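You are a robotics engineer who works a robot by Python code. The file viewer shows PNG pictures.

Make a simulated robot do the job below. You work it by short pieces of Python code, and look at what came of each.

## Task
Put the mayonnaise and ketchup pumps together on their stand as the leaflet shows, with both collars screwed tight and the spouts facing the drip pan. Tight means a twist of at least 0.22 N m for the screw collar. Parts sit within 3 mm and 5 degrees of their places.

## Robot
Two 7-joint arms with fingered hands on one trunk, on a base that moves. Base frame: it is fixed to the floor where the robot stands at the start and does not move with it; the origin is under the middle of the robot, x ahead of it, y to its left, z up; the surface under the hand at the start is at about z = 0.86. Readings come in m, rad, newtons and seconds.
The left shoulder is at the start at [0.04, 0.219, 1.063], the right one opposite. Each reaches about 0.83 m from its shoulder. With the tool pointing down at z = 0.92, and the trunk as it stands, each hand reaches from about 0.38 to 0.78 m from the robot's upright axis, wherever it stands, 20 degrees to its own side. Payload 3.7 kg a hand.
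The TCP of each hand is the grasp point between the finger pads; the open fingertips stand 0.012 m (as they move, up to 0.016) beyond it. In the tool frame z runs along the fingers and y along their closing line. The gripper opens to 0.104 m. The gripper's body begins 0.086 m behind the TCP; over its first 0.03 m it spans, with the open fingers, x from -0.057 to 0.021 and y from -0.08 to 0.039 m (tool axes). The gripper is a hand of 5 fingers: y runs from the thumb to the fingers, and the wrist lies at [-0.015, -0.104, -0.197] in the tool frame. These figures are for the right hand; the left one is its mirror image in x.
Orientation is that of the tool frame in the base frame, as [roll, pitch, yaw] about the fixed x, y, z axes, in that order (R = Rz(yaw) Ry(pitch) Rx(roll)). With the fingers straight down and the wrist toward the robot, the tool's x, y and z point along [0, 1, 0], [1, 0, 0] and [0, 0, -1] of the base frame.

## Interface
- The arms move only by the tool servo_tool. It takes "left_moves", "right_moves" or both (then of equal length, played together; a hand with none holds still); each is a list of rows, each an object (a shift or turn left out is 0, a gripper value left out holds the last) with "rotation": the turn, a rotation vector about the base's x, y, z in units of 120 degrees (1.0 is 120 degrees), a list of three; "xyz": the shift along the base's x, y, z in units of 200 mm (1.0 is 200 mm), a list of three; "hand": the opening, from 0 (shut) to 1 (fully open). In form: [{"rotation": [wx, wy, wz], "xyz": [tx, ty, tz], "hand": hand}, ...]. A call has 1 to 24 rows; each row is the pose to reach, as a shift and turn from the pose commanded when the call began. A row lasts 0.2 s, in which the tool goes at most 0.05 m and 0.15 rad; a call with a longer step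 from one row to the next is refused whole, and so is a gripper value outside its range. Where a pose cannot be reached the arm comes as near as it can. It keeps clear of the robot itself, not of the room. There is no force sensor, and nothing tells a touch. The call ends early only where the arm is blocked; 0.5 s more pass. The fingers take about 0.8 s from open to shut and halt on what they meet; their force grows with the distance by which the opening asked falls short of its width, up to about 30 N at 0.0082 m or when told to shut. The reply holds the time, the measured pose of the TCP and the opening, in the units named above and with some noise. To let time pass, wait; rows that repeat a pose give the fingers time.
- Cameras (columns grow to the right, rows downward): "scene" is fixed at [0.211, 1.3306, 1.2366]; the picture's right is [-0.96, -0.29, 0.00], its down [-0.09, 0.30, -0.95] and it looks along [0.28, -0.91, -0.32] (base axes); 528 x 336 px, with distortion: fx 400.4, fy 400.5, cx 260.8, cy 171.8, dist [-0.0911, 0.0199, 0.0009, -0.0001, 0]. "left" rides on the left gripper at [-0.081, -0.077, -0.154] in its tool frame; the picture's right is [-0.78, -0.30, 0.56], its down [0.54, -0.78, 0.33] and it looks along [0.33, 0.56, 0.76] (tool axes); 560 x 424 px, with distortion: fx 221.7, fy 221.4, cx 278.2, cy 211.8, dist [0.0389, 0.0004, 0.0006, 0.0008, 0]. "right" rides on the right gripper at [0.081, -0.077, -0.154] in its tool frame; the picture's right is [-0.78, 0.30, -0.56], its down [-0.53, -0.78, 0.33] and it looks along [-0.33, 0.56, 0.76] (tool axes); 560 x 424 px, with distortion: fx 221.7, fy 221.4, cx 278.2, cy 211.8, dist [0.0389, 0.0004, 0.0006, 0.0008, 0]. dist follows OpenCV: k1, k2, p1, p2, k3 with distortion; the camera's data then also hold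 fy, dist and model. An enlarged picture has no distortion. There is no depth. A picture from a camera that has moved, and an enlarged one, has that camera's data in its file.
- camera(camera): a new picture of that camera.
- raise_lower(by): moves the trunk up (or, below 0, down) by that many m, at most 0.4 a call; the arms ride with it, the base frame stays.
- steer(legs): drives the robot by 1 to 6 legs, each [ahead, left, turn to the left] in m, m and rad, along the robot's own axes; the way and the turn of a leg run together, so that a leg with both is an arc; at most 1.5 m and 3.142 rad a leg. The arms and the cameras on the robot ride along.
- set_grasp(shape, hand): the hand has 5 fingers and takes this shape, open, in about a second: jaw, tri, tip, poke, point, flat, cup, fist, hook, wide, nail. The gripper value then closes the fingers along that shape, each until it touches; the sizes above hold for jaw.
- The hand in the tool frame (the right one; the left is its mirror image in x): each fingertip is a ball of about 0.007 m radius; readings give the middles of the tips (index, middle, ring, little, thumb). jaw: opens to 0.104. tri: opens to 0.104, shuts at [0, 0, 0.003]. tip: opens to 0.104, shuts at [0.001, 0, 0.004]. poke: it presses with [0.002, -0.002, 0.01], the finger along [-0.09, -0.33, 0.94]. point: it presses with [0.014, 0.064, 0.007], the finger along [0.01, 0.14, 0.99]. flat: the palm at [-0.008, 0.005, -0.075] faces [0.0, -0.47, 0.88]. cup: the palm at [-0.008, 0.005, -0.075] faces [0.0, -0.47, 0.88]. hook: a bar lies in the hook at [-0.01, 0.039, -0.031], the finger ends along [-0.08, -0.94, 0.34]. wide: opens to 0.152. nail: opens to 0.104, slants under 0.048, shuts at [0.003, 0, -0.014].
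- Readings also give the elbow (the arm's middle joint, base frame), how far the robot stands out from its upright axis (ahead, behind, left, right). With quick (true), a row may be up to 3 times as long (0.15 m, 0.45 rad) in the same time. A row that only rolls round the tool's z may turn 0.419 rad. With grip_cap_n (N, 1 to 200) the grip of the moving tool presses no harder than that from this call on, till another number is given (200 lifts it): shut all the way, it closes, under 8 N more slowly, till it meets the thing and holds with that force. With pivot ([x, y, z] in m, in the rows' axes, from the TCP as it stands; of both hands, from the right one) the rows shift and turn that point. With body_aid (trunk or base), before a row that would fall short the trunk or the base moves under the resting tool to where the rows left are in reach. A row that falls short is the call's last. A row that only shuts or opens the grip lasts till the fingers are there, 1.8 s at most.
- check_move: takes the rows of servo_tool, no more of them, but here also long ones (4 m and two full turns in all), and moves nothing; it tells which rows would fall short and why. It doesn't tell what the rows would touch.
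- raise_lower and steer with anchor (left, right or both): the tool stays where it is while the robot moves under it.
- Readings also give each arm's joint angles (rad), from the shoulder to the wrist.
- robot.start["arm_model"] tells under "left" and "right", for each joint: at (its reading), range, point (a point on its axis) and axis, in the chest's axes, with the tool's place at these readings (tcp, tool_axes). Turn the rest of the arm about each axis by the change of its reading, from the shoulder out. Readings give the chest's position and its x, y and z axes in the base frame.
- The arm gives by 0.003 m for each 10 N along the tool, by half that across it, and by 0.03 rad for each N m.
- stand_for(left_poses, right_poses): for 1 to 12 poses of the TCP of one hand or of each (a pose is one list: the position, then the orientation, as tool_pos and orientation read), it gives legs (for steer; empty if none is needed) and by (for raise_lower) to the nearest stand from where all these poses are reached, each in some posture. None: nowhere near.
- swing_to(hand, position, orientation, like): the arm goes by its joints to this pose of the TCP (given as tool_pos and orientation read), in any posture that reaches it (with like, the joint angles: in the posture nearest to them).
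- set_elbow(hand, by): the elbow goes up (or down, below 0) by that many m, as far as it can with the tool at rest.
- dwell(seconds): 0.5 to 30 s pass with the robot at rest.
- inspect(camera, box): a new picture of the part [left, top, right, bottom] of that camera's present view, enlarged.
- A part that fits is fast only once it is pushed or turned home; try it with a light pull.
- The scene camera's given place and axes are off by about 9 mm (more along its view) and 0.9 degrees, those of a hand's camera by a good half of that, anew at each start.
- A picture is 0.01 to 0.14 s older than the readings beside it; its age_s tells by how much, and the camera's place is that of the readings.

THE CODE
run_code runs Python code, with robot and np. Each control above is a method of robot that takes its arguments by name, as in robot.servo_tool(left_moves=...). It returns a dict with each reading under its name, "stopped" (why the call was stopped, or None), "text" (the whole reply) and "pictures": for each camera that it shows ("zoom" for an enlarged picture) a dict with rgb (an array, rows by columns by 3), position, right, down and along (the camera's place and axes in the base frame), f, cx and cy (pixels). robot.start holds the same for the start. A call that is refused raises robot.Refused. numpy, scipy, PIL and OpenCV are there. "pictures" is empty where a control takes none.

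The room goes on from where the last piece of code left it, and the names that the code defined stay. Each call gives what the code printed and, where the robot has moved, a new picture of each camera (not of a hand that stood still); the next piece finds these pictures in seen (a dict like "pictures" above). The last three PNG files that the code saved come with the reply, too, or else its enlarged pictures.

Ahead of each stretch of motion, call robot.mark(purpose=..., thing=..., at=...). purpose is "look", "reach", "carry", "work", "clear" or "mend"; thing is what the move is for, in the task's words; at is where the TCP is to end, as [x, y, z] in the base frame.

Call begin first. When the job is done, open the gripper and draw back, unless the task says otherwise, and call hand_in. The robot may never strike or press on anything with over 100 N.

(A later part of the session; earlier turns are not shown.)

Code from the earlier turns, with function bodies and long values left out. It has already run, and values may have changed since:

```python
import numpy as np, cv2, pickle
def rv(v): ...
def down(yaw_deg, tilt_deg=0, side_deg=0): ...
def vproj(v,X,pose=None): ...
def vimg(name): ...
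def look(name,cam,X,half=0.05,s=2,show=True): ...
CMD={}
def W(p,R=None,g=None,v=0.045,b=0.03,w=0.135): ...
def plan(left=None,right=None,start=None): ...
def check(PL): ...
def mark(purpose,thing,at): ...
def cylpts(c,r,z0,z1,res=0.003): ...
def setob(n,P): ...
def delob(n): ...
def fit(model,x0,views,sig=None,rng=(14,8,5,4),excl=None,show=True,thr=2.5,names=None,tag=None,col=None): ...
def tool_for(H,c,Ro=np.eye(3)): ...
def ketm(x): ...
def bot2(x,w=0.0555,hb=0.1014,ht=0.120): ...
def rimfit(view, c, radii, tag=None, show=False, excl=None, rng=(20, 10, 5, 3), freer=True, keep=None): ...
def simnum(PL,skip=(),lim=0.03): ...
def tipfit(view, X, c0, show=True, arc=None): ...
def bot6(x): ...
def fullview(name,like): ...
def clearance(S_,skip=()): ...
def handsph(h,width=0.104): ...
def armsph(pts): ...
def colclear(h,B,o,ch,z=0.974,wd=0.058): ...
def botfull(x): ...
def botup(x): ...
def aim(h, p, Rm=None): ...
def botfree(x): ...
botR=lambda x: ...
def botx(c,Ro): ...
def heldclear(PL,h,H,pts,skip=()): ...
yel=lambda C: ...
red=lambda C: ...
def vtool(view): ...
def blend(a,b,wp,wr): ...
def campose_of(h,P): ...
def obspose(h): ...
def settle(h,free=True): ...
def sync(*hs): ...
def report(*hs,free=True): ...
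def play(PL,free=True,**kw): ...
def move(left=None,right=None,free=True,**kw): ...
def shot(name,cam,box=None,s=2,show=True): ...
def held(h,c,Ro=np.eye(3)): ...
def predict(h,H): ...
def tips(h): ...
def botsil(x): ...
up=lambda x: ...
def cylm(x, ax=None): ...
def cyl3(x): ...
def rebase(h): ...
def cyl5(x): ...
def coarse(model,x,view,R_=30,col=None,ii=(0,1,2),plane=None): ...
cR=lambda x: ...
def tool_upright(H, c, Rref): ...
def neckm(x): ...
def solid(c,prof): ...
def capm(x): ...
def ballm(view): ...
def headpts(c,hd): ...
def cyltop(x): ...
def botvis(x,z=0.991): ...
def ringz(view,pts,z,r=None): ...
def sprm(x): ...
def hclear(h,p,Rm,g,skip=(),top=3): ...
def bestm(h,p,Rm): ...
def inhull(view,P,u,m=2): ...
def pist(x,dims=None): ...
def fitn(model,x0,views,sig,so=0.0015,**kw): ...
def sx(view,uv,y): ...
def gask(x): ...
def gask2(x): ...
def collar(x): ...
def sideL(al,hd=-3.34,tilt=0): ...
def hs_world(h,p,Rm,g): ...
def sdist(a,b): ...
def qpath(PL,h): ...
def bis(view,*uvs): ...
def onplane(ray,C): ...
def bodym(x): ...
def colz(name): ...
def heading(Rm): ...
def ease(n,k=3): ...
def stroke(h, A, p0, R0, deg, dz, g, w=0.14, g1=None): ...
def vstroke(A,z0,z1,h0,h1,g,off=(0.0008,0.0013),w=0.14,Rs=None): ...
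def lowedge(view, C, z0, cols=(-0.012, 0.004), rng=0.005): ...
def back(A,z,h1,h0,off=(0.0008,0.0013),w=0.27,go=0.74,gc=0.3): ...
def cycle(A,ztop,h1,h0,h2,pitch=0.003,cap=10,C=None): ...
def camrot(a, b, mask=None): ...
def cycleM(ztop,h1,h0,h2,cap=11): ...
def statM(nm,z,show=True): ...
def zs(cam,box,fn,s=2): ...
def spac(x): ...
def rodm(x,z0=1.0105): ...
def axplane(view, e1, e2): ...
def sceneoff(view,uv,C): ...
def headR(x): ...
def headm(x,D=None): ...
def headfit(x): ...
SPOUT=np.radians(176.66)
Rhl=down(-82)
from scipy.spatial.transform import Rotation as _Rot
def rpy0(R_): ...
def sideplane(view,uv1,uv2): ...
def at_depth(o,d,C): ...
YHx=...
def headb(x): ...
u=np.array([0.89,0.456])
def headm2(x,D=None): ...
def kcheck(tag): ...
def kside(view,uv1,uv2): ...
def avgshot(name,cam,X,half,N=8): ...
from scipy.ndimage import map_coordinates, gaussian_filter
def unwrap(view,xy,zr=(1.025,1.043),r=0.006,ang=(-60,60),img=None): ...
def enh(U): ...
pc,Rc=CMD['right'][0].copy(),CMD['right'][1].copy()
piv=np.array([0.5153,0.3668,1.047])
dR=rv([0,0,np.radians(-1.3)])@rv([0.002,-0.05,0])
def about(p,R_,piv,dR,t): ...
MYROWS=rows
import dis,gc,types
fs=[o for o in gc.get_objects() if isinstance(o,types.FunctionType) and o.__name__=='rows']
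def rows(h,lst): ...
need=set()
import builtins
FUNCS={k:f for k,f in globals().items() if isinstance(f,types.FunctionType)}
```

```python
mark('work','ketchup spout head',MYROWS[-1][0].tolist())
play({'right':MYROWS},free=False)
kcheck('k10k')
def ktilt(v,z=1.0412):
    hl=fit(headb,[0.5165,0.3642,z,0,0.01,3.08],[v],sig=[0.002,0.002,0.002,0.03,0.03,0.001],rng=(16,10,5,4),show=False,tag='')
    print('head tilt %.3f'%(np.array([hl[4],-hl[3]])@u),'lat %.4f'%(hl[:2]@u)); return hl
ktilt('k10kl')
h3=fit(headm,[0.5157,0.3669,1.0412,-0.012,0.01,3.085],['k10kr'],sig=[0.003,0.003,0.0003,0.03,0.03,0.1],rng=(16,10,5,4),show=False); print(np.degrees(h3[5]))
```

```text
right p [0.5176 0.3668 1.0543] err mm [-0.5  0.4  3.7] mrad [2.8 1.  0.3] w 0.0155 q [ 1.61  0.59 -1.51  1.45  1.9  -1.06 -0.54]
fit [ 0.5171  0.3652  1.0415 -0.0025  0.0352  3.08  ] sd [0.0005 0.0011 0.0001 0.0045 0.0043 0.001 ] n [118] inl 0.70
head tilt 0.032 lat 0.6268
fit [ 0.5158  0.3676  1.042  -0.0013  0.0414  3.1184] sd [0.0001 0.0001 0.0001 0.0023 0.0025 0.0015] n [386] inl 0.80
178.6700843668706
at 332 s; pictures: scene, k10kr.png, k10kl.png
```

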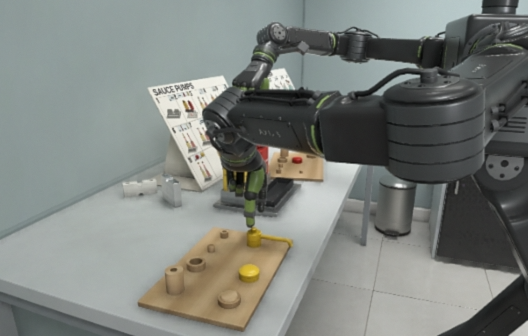

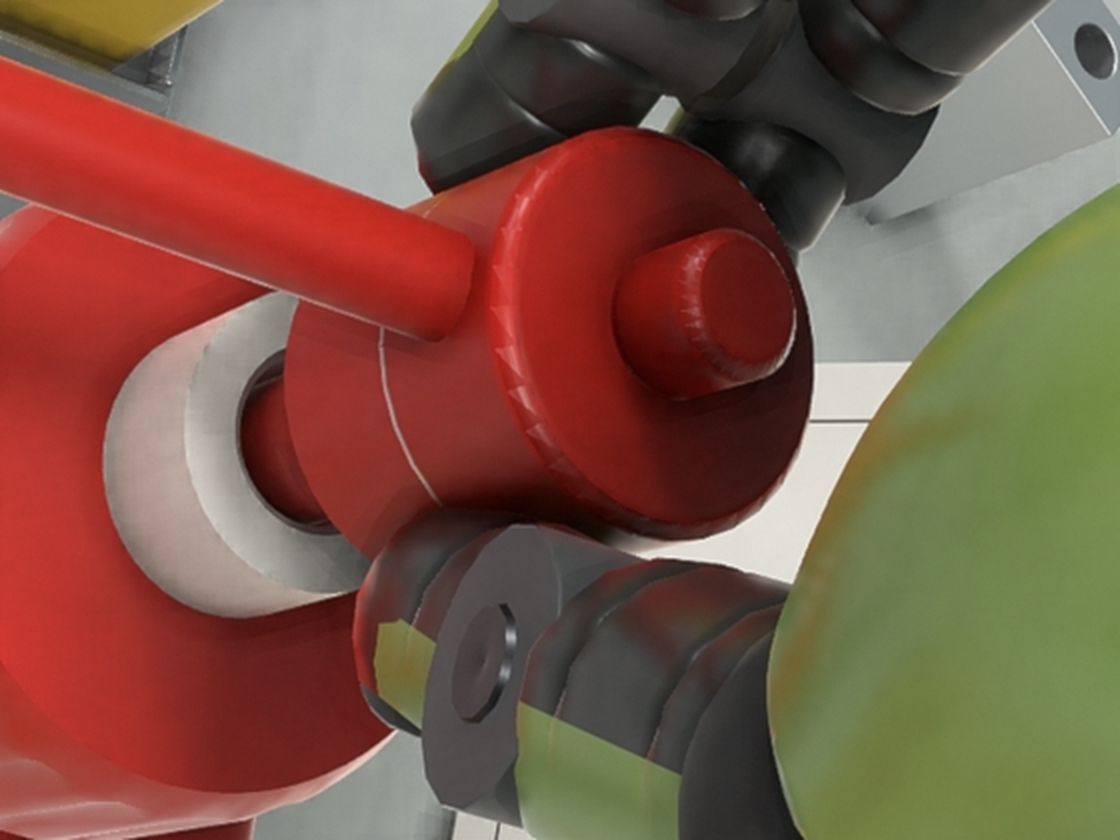

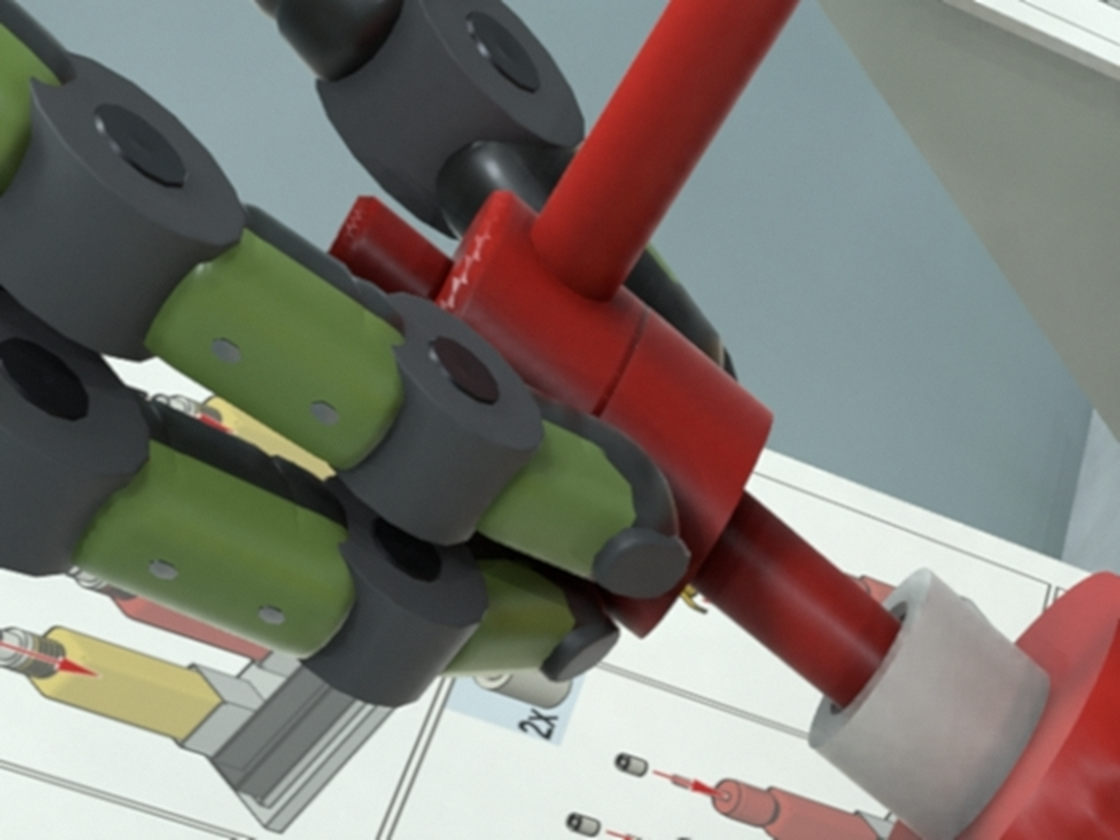

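```python
pc,Rc=CMD['right'][0].copy(),CMD['right'][1].copy()
pu=pc+[0,0,0.0033]
mark('clear','ketchup spout head',(pu+[0,0,0.05]).tolist())
play({'right':[(pu,Rc,0.0),(pu,Rc,0.46)]},free=False)
kcheck('k10m'); ktilt('k10ml')
h3=fit(headm,[0.5157,0.3669,1.0412,-0.012,0.01,3.095],['k10mr'],sig=[0.003,0.003,0.0003,0.03,0.03,0.1],rng=(20,12,6,4),tag='f1'); print(np.degrees(h3[5]))
```

```text
right p [0.5177 0.3648 1.0545] err mm [-0.4 -1.6  0.6] mrad [-0.3  4.1  0.9] w 0.0482 q [ 1.62  0.6  -1.51  1.45  1.9  -1.06 -0.53]
fit [0.5174 0.3628 1.0412 0.0211 0.0247 3.08  ] sd [0.0005 0.0011 0.0001 0.0044 0.0037 0.001 ] n [120] inl 0.54
head tilt 0.012 lat 0.6259
f1 [ 0.516   0.366   1.0423 -0.0057  0.0366  3.0663] sd [0.0001 0.     0.0001 0.002  0.003  0.0019] n [316] inl 0.67
175.68380277394698
at 334 s; pictures: scene, right, k10mr.png, k10ml.png, f1.png
```

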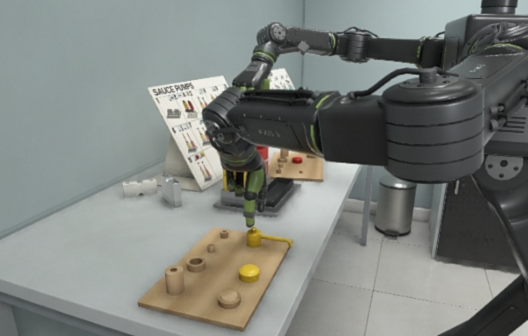

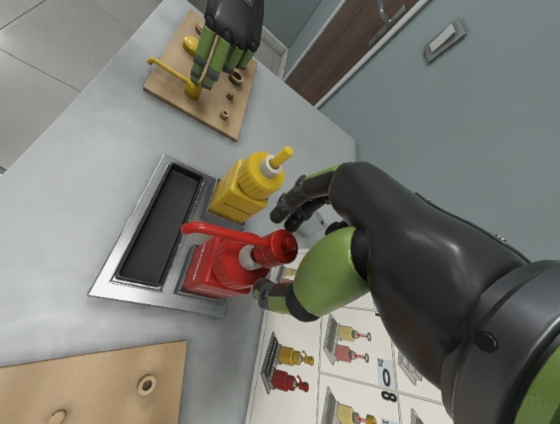

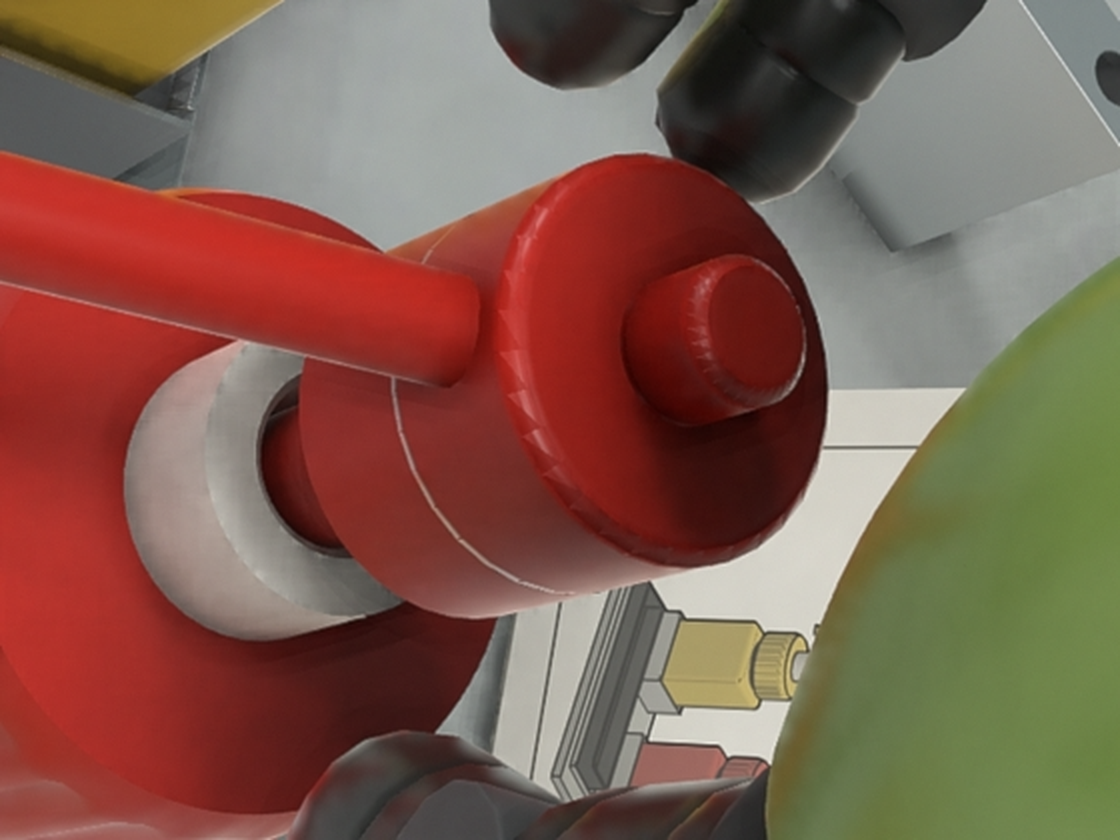

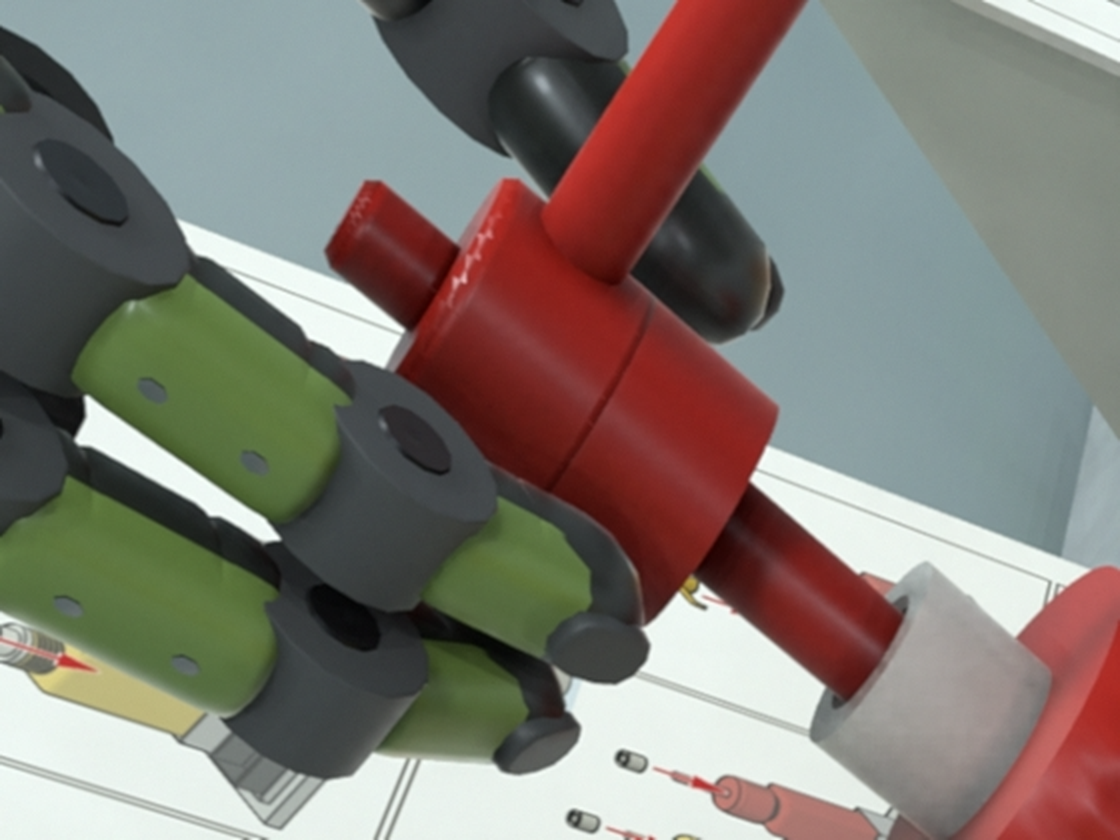

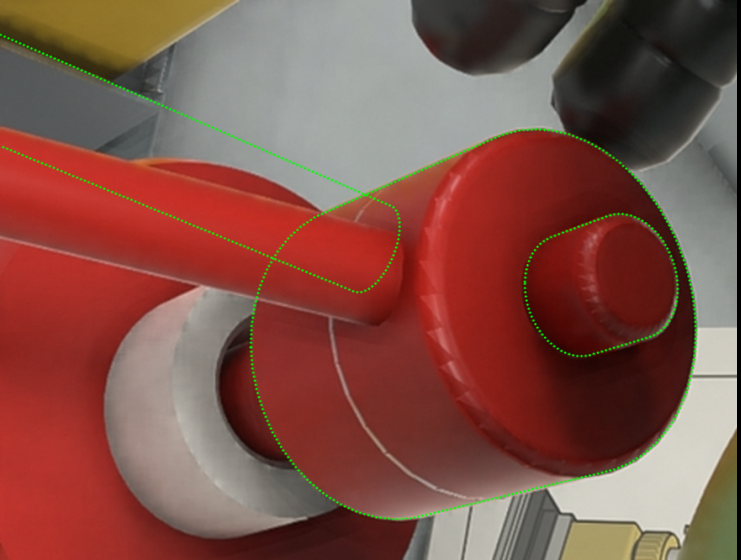

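```python
look('k10n','right',np.array([0.495,0.365,1.055]),half=0.06,show=False)
h3=fit(headm,[0.516,0.366,1.0415,-0.005,0.02,np.radians(185)],['k10n'],sig=[0.003,0.003,0.0003,0.02,0.02,0.1],rng=(20,12,6,4),tag='f1'); print(np.degrees(h3[5]))
look('k10nl','left',np.array([0.49,0.365,1.055]),half=0.07,show=False)
h4=fitn(headm,h3,['k10n','k10nl'],sig=[0.003,0.003,0.001,0.02,0.02,0.1],rng=(12,8,6,4),tag='f2'); print(h4,np.degrees(h4[5]))
```

```text
f1 [ 0.516   0.366   1.0421 -0.008   0.0413  3.2054] sd [0.0001 0.0001 0.0002 0.0039 0.0047 0.0021] n [314] inl 0.79
183.65829696344795
f2 [ 0.5159  0.3659  1.0427  0.0051  0.011   3.1922  0.      0.0004 -0.0009] sd [0.0001 0.0001 0.0002 0.0029 0.0012 0.001  0.0004 0.0007 0.0002] n [317, 201] inl 0.73
[0.5159 0.3659 1.0427 0.0051 0.011  3.1922] 182.89933250238568
at 334 s; pictures: f1.png, f2.png
```

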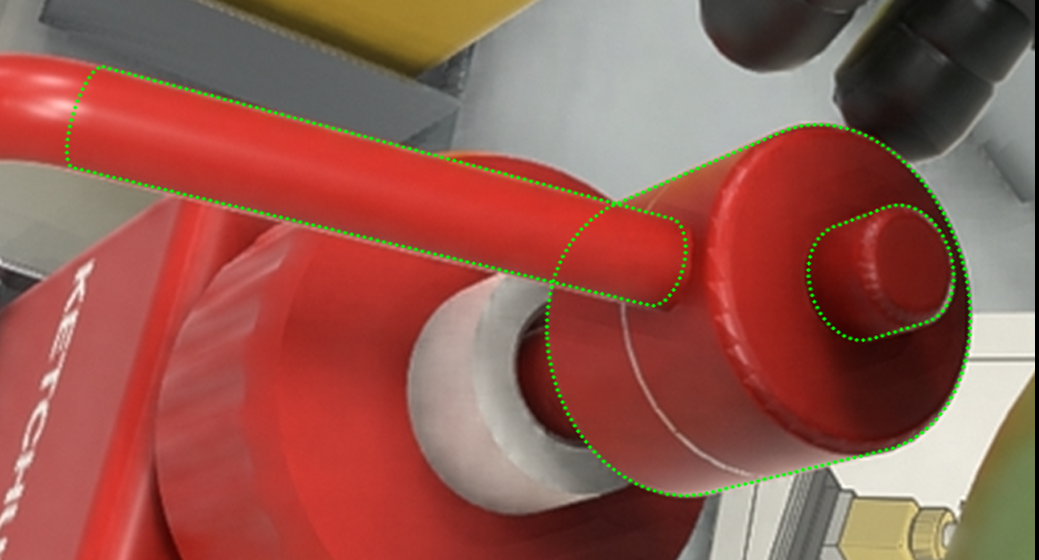

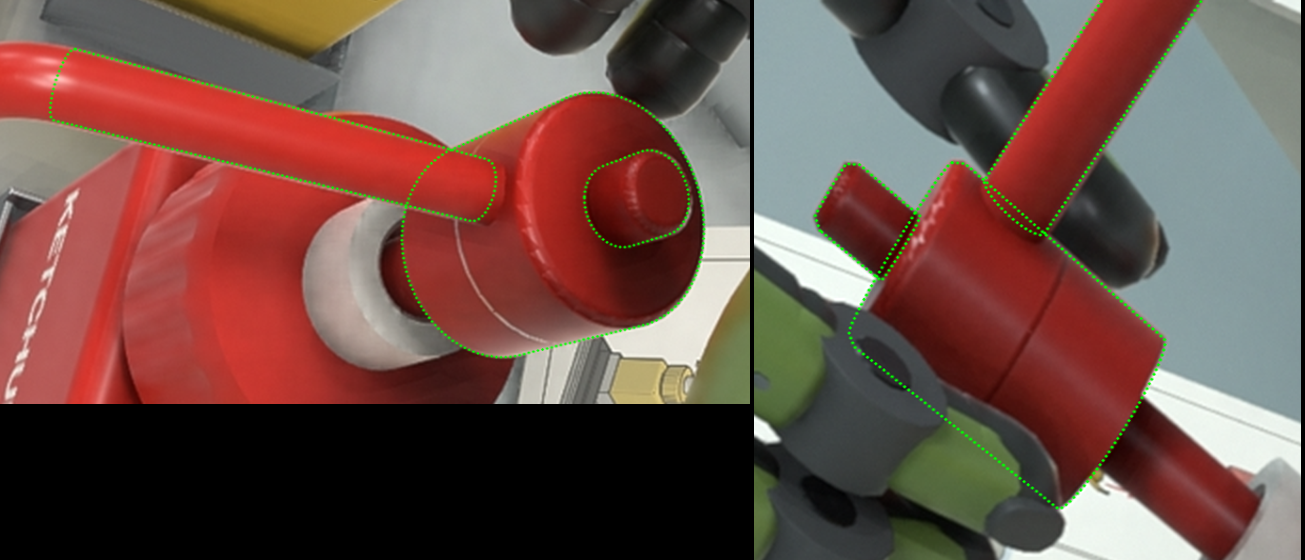

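```python
Rg=down(79); cg=np.array([0.5161,0.3662])
pg=np.array([*cg,1.0565])-Rg@np.array([0.0008,0.0005,0])+[0.0002,0.0006,0]
mark('mend','ketchup spout head',pg.tolist())
play({'right':[(pg,Rg,0.34)]},free=False,grip_cap_n=3)
play({'right':[(pg,Rg,0.05)]},free=False,grip_cap_n=3)
def khead(tag,h0,show=True,cam2=False):
    look(tag,'right',np.array([0.495,0.365,1.055]),half=0.06,show=False)
    best=None
    x=fit(headm,[0.516,0.366,1.0422,-0.004,0.015,np.radians(h0)],[tag],sig=[0.003,0.003,0.0003,0.006,0.006,0.1],rng=(24,14,6,4),tag='f1',show=show)
    print('spout %.1f'%np.degrees(x[5])); return x
x=khead('k10o',183)
```

```text
right p [0.5162 0.3655 1.0572] err mm [-0.8 -0.6  0.7] mrad [0.9 2.2 1.1] w 0.0399 q [ 1.61  0.57 -1.5   1.4   1.94 -1.12 -0.6 ]
right p [0.5167 0.3647 1.0553] err mm [-0.3 -1.4 -1.2] mrad [-0.3  3.4 -0.6] w 0.0226 q [ 1.61  0.57 -1.5   1.4   1.94 -1.12 -0.6 ]
f1 [0.5148 0.3649 1.042  0.0098 0.0169 3.1997] sd [0.0001 0.0001 0.0002 0.0037 0.0037 0.0016] n [303] inl 0.74
spout 183.3
at 335 s; pictures: scene, right, f1.png
```

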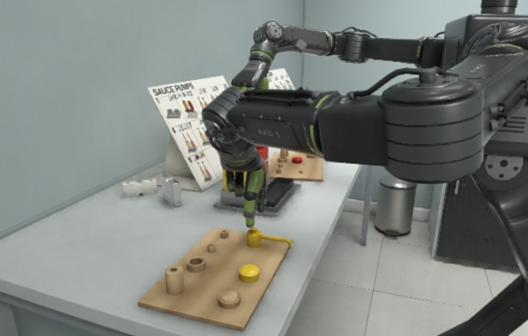

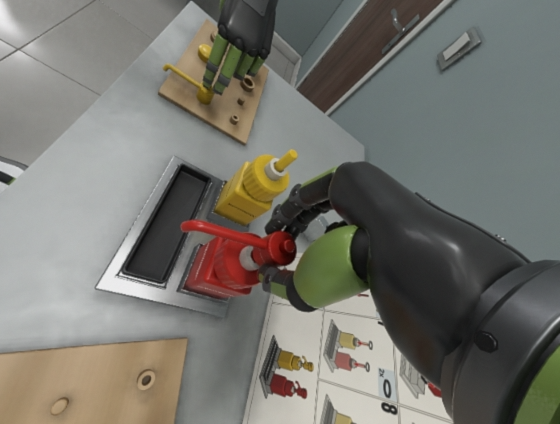

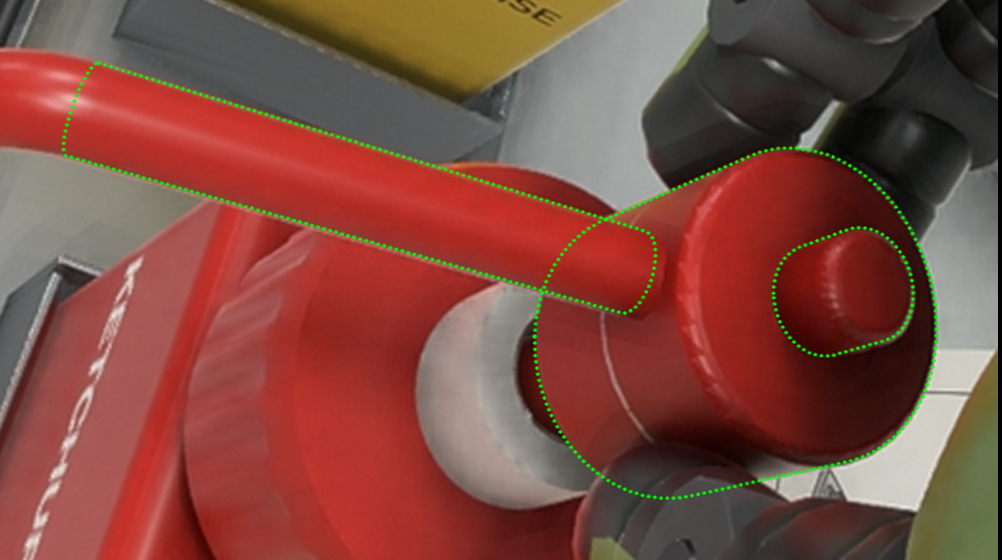

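```python
piv=pg+Rg@np.array([0.0008,0.0005,0])
dR=rv([0,0,np.radians(-6.6)])
L_=[]
for t in (0.3,0.7,1):
    p_,R_=about(pg,Rg,piv,dR,t); L_.append((p_+np.array([0.0006,0.0007,0])*t,R_,0.05))
mark('mend','ketchup spout head',L_[-1][0].tolist())
play({'right':L_},free=False)
x=khead('k10p',177)
```

```text
right p [0.5173 0.3663 1.0562] err mm [-0.2 -0.5 -0.3] mrad [-0.6  2.5  1.8] w 0.0216 q [ 1.63  0.59 -1.52  1.46  1.87 -1.06 -0.44]
f1 [0.5156 0.3664 1.0422 0.011  0.0184 3.0868] sd [0.0001 0.0001 0.0002 0.004  0.0041 0.0019] n [295] inl 0.76
spout 176.9
at 336 s; pictures: scene, right, f1.png
```

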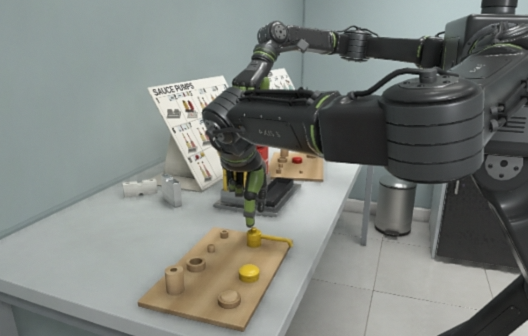

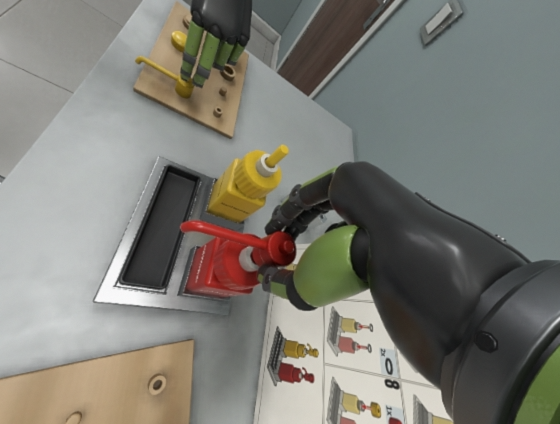

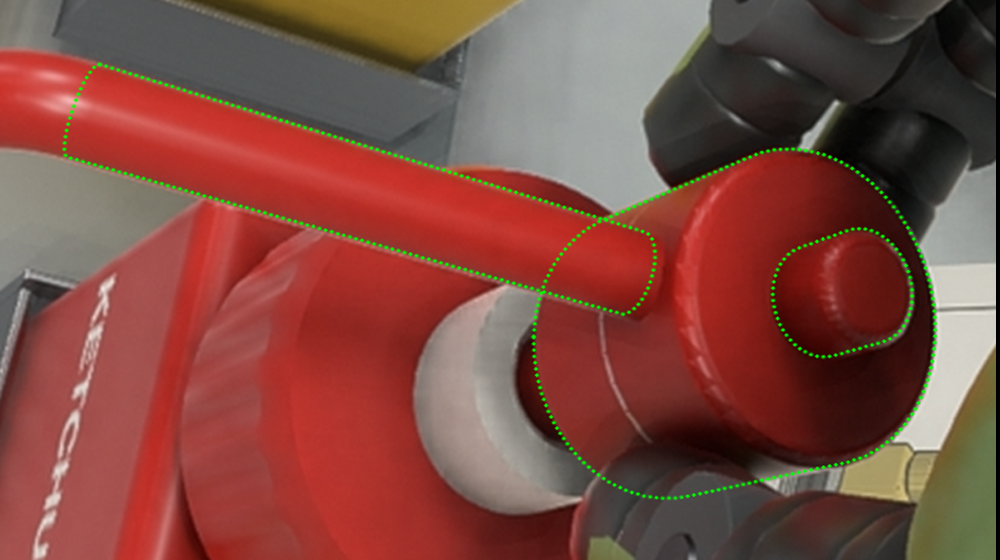

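```python
pc,Rc=CMD['right'][0].copy(),CMD['right'][1].copy()
ghl=np.array([*YHx[:2],0.8865])-Rhl@np.array([-0.0003,-0.0003,0])-np.array([0,0.0006,0])
PLl=plan(left=[W(ghl+[0,0,0.025],Rhl,0.46,v=0.02,b=0.01),W(ghl,Rhl,0.46,v=0.014)])['left']
gs=[0.19,0.23,0.27,0.34,0.46]; print(len(PLl))
n_=max(len(gs),len(PLl))
mark('clear','ketchup spout head',pc.tolist())
play({'right':[(pc,Rc,gs[min(i,len(gs)-1)]) for i in range(n_)],'left':[PLl[min(i,len(PLl)-1)] for i in range(n_)]},free=False)
x=khead('k10q',177)
look('hl2','left',np.array([0.40,0.684,0.89]),half=0.06)
h2l=fit(headm,YHx,['hl2'],sig=[0.003,0.003,0.0003,0.03,0.03,0.1],rng=(14,8,5,4),show=False)
```

```text
4
right p [0.5173 0.3663 1.0562] err mm [-0.2 -0.4 -0.3] mrad [-0.6  2.5  3.1] w 0.0469 q [ 1.63  0.59 -1.52  1.46  1.87 -1.06 -0.44]
left p [0.418  0.6801 0.8855] err mm [ 1.2 -0.8 -1. ] mrad [ 4.3 -0.8  0.8] w 0.0467 q [ 1.08  1.1  -1.33  1.67  1.9  -1.02 -1.08]
f1 [0.5158 0.3676 1.042  0.001  0.0145 3.0821] sd [0.0001 0.0001 0.0002 0.003  0.0035 0.0017] n [305] inl 0.78
spout 176.6
fit [0.4161 0.6828 0.8701 0.0188 0.0129 3.1071] sd [0.0001 0.0001 0.0002 0.0045 0.0058 0.0025] n [305] inl 0.79
at 338 s; pictures: scene, right, left, f1.png, hl2.png
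```

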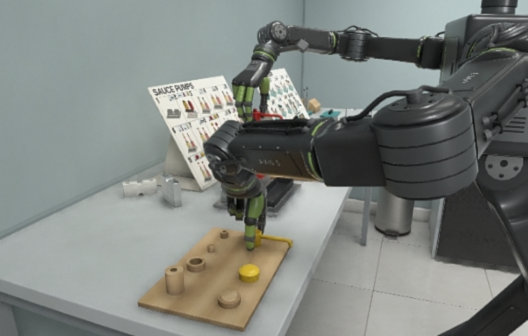

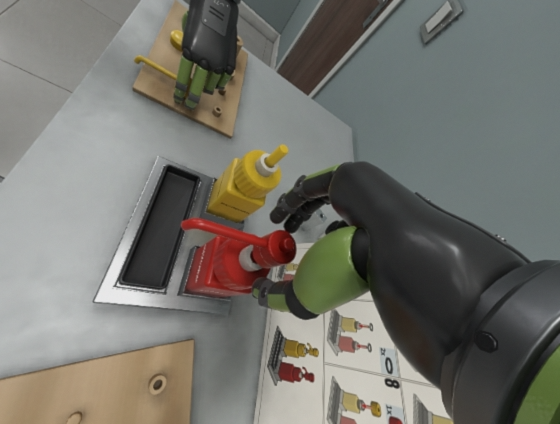

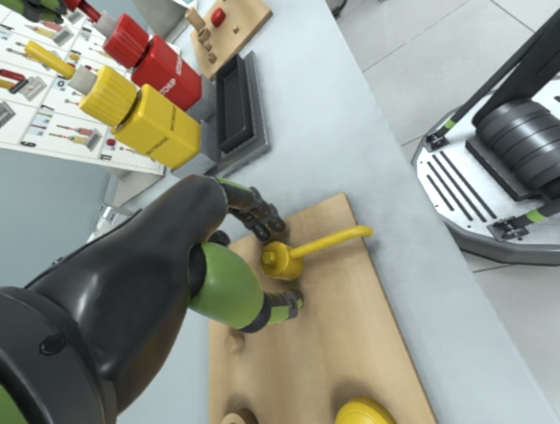

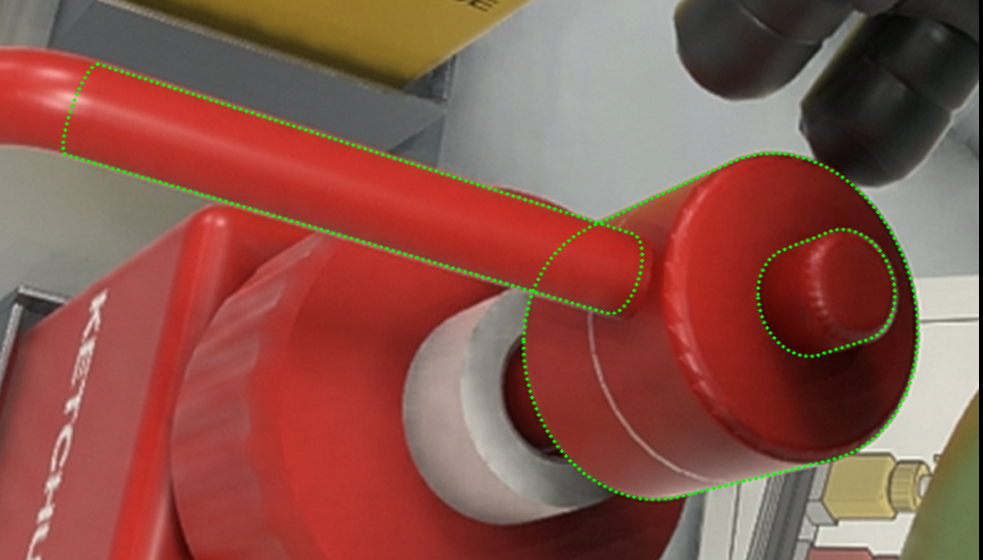

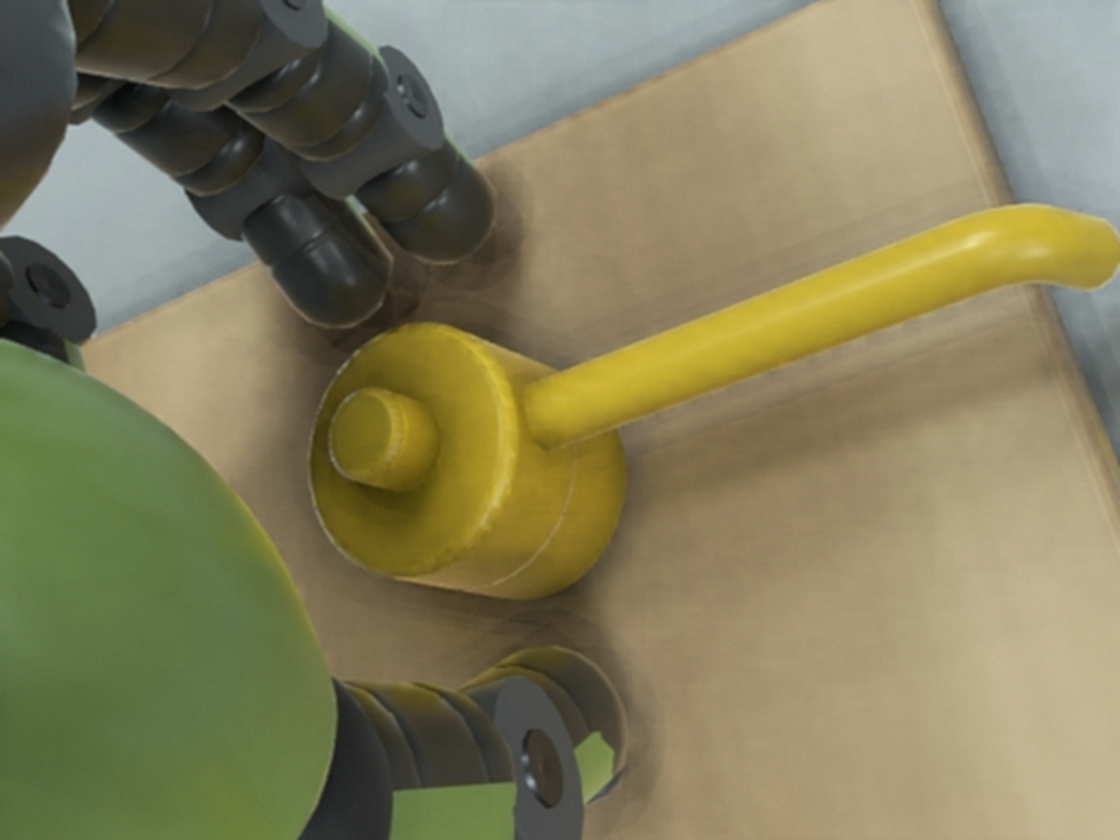

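```python
KH=x.copy()
def headpts(x):
    Ro=headR(x); c=np.array(x[:3]); P_=[cylpts(np.zeros(2),0.014,0,0.026),cylpts(np.zeros(2),0.005,0.026,0.034)]
    s=np.arange(0.014,0.08,0.002)
    for dy,dz in ((0.0036,0),(-0.0036,0),(0,0.0036),(0,-0.0036)): P_.append(np.stack([s,0*s+dy,0*s+0.0194+dz],1))
    return np.vstack(P_)@Ro.T+c
setob('khead',headpts(KH))
ghl2=ghl+np.array([-0.0008,0.0012,0.0005])
mark('reach','mayonnaise spout head',ghl2.tolist())
play({'left':[(ghl2,Rhl,0.40),(ghl2,Rhl,0.03)]},free=False,grip_cap_n=20)
look('hl3','left',np.array([0.40,0.684,0.89]),half=0.06,show=False)
hy=fit(headm,[0.4165,0.6815,0.870,0.018,0.012,np.radians(177)],['hl3'],sig=[0.003,0.003,0.0002,0.02,0.02,0.1],rng=(24,12,6,4),tag='f1'); print(np.degrees(hy[5])); tips('left')
for hd in (30,40,60,75,90): print(hd,hclear('right',np.array([0.4555,0.1227,0.884]),down(hd),0.5,skip=('rcap',)),bestm('right',np.array([0.4555,0.1227,0.884]),down(hd)))
```

```text
left p [0.4169 0.6818 0.8863] err mm [ 0.9 -0.3 -0.7] mrad [ 3.7 -1.8  1. ] w 0.0211 q [ 1.08  1.1  -1.33  1.67  1.9  -1.03 -1.08]
f1 [0.4165 0.683  0.87   0.0081 0.0125 3.1395] sd [0.0001 0.0001 0.0002 0.0048 0.0052 0.0028] n [200] inl 0.68
179.88296125944575
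left tips tool [[-0.0092, 0.0158, 0.0049], [0.0088, 0.016, 0.0031], [0.0005, -0.019, 0.0027]]
30 [('rcup', -0.0067), ('rhold', 0.0223), ('rwp', 0.0257)] 0.67
40 [('rcup', -0.0056), ('rwp', 0.0229), ('rhold', 0.0273)] 0.74
60 [('rcup', 0.006), ('rwp', 0.0239), ('rhold', 0.0303)] 0.9
75 [('rcup', 0.0149), ('rwp', 0.0221), ('rhold', 0.0352)] 0.92
90 [('rcup', 0.0234), ('rwp', 0.0254), ('rhold', 0.0411)] 0.78
at 340 s; pictures: scene, left, f1.png
```

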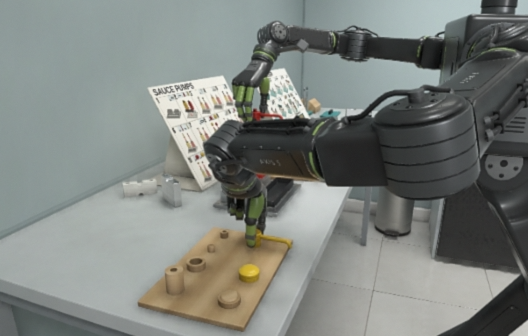

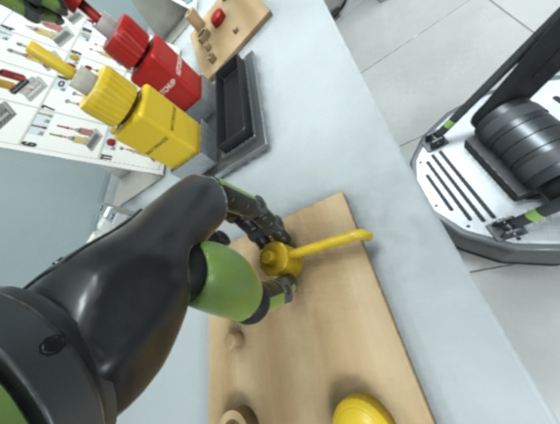

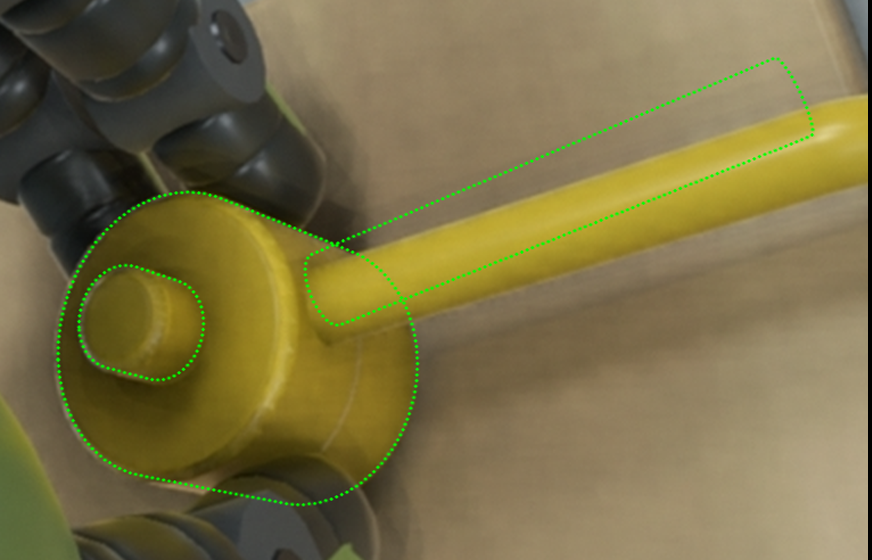

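```python
def spout0(view,c,colr):
    im=np.asarray(vimg(view)).astype(float); best=[]
    for hd in np.arange(160,200,0.5):
        s=np.linspace(0.025,0.06,15); a_=np.radians(hd); P_=[]
        for off in (-0.002,0,0.002):
            P_.append(np.stack([c[0]+s*np.cos(a_)-off*np.sin(a_),c[1]+s*np.sin(a_)+off*np.cos(a_),0*s+c[2]+0.0194],1))
        uv=vproj(view,np.vstack(P_)); px=np.stack([map_coordinates(im[...,k],[uv[:,1],uv[:,0]],order=1,mode='nearest') for k in range(3)],1)
        sc=((px[:,0]+px[:,1])/2-px[:,2])/(px.sum(1)+20) if colr=='y' else (px[:,0]-px[:,1])/(px.sum(1)+20)
        best.append((sc.mean(),hd))
    b_=np.array(best); m=b_[:,0]>b_[:,0].max()-0.15*(b_[:,0].max()-b_[:,0].min()); return b_[m,1].mean()
h0=spout0('hl3',hy[:3],'y'); print(h0)
hy=fit(headm,[0.4165,0.683,0.870,0.015,0.012,np.radians(h0)],['hl3'],sig=[0.003,0.003,0.0002,0.02,0.02,0.1],rng=(14,10,6,4),tag='f1'); print(np.degrees(hy[5]))
HHL=held('left',hy[:3],rv([hy[3]-0.0188,hy[4]-0.0129,0])@rv([0,0,hy[5]+0.005])); print(HHL[0]); delob('yhead')
MROD=np.array([0.5210,0.4788])
phl,Rhl2=tool_for(HHL,np.array([*MROD,1.064]),rv([0,0,SPOUT])); print(phl,heading(Rhl2),np.round(Rhl2[:,2],3))
pc,Rc=CMD['right'][0].copy(),CMD['right'][1].copy()
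RCp=np.array([0.4560,0.1220]); Rcp=down(75)
PLr=plan(right=[W(pc+[0,0,0.048],Rc,0.46,v=0.025,b=0.012),W([0.49,0.27,1.095],Rcp,0.5,b=0.05),W([*RCp,1.02],Rcp,0.5,b=0.05),W([*RCp,0.95],Rcp,0.5,v=0.03)])['right']
PLl=plan(left=[W(ghl2+[0,0,0.04],Rhl,v=0.016,b=0.02),W([0.45,0.63,1.07],Rhl2,v=0.03,b=0.06),W(phl+[-0.01,0.025,0.012],Rhl2,v=0.03,b=0.02),W(phl,Rhl2,v=0.018)])['left']
n_=max(len(PLl),len(PLr)); PL={'left':PLl+[PLl[-1]]*(n_-len(PLl)),'right':PLr+[PLr[-1]]*(n_-len(PLr))}
print(len(PLl),len(PLr)); check(PL); simnum(PL)
```

```text
175.25
f1 [0.4164 0.6831 0.8701 0.0091 0.0136 3.055 ] sd [0.0001 0.0001 0.0002 0.0047 0.0051 0.0021] n [296] inl 0.77
175.0406336476121
[-0.0003 -0.0013  0.0162]
[0.5215 0.4773 1.0802] -80.6111691724892 [ 0.002  0.013 -1.   ]
15 12
15 rows: every row is in reach
left err 0.0000 [ 1.54  0.47 -1.29  1.32  1.82 -1.29 -0.59] [0.311 0.775 1.209] {('hand', 'mrod'): (0.015, 14)}
right err 0.0000 [ 1.37  1.16 -1.5   1.55  2.06 -1.1  -1.09] [ 0.167 -0.075  1.183] {('hand', 'krod'): (0.019, 0), ('hand', 'khead'): (0.009, 0)}
at 340 s; pictures: scene, f1.png
```

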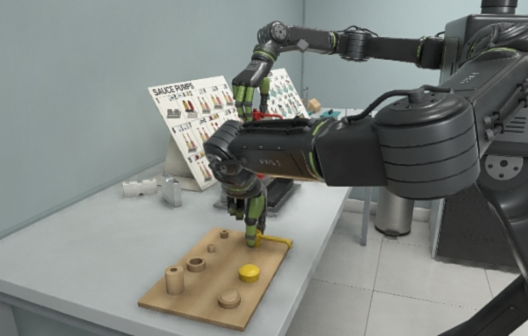

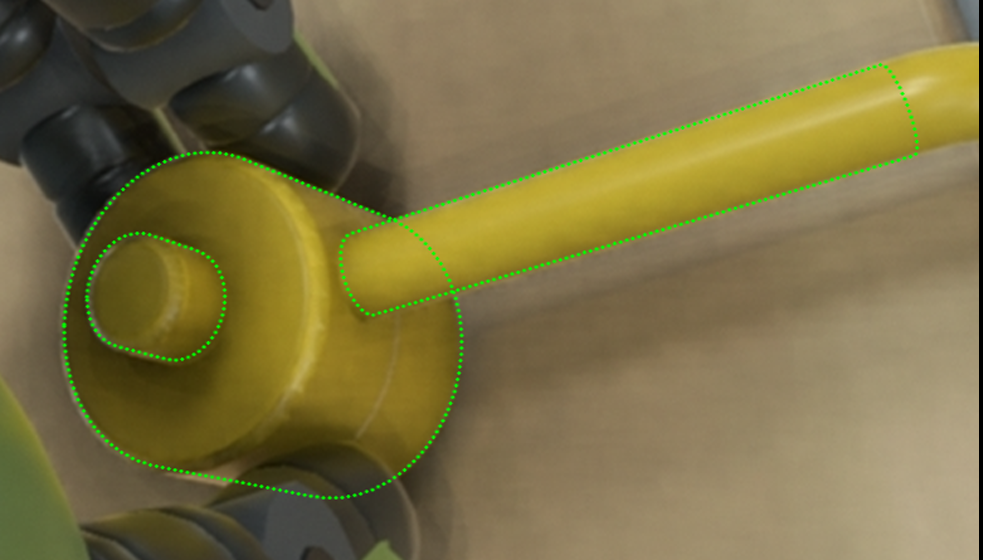

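```python
mark('carry','mayonnaise spout head',phl.tolist())
play(PL)
XM=np.array([*MROD,1.056])
look('m10l','left',XM+[-0.003,0,0],half=0.04); look('m10s','scene',XM,half=0.04); look('m10r','right',XM,half=0.04)
print(predict('left',HHL)[0])
```

```text
left p [0.5207 0.4777 1.0801] err mm [-1.9  0.9 -0.1] mrad [-1.2  3.4  1.9] w 0.0188 q [ 1.55  0.48 -1.31  1.33  1.83 -1.27 -0.59]
right p [0.4558 0.122  0.9498] err mm [-0.5 -0.  -0.4] mrad [-1.  -1.7 -4. ] w 0.0511 q [ 1.37  1.17 -1.51  1.55  2.06 -1.08 -1.09]
[0.5202 0.4792 1.064 ]
at 344 s; pictures: scene, right, left, m10l.png, m10s.png, m10r.png
```

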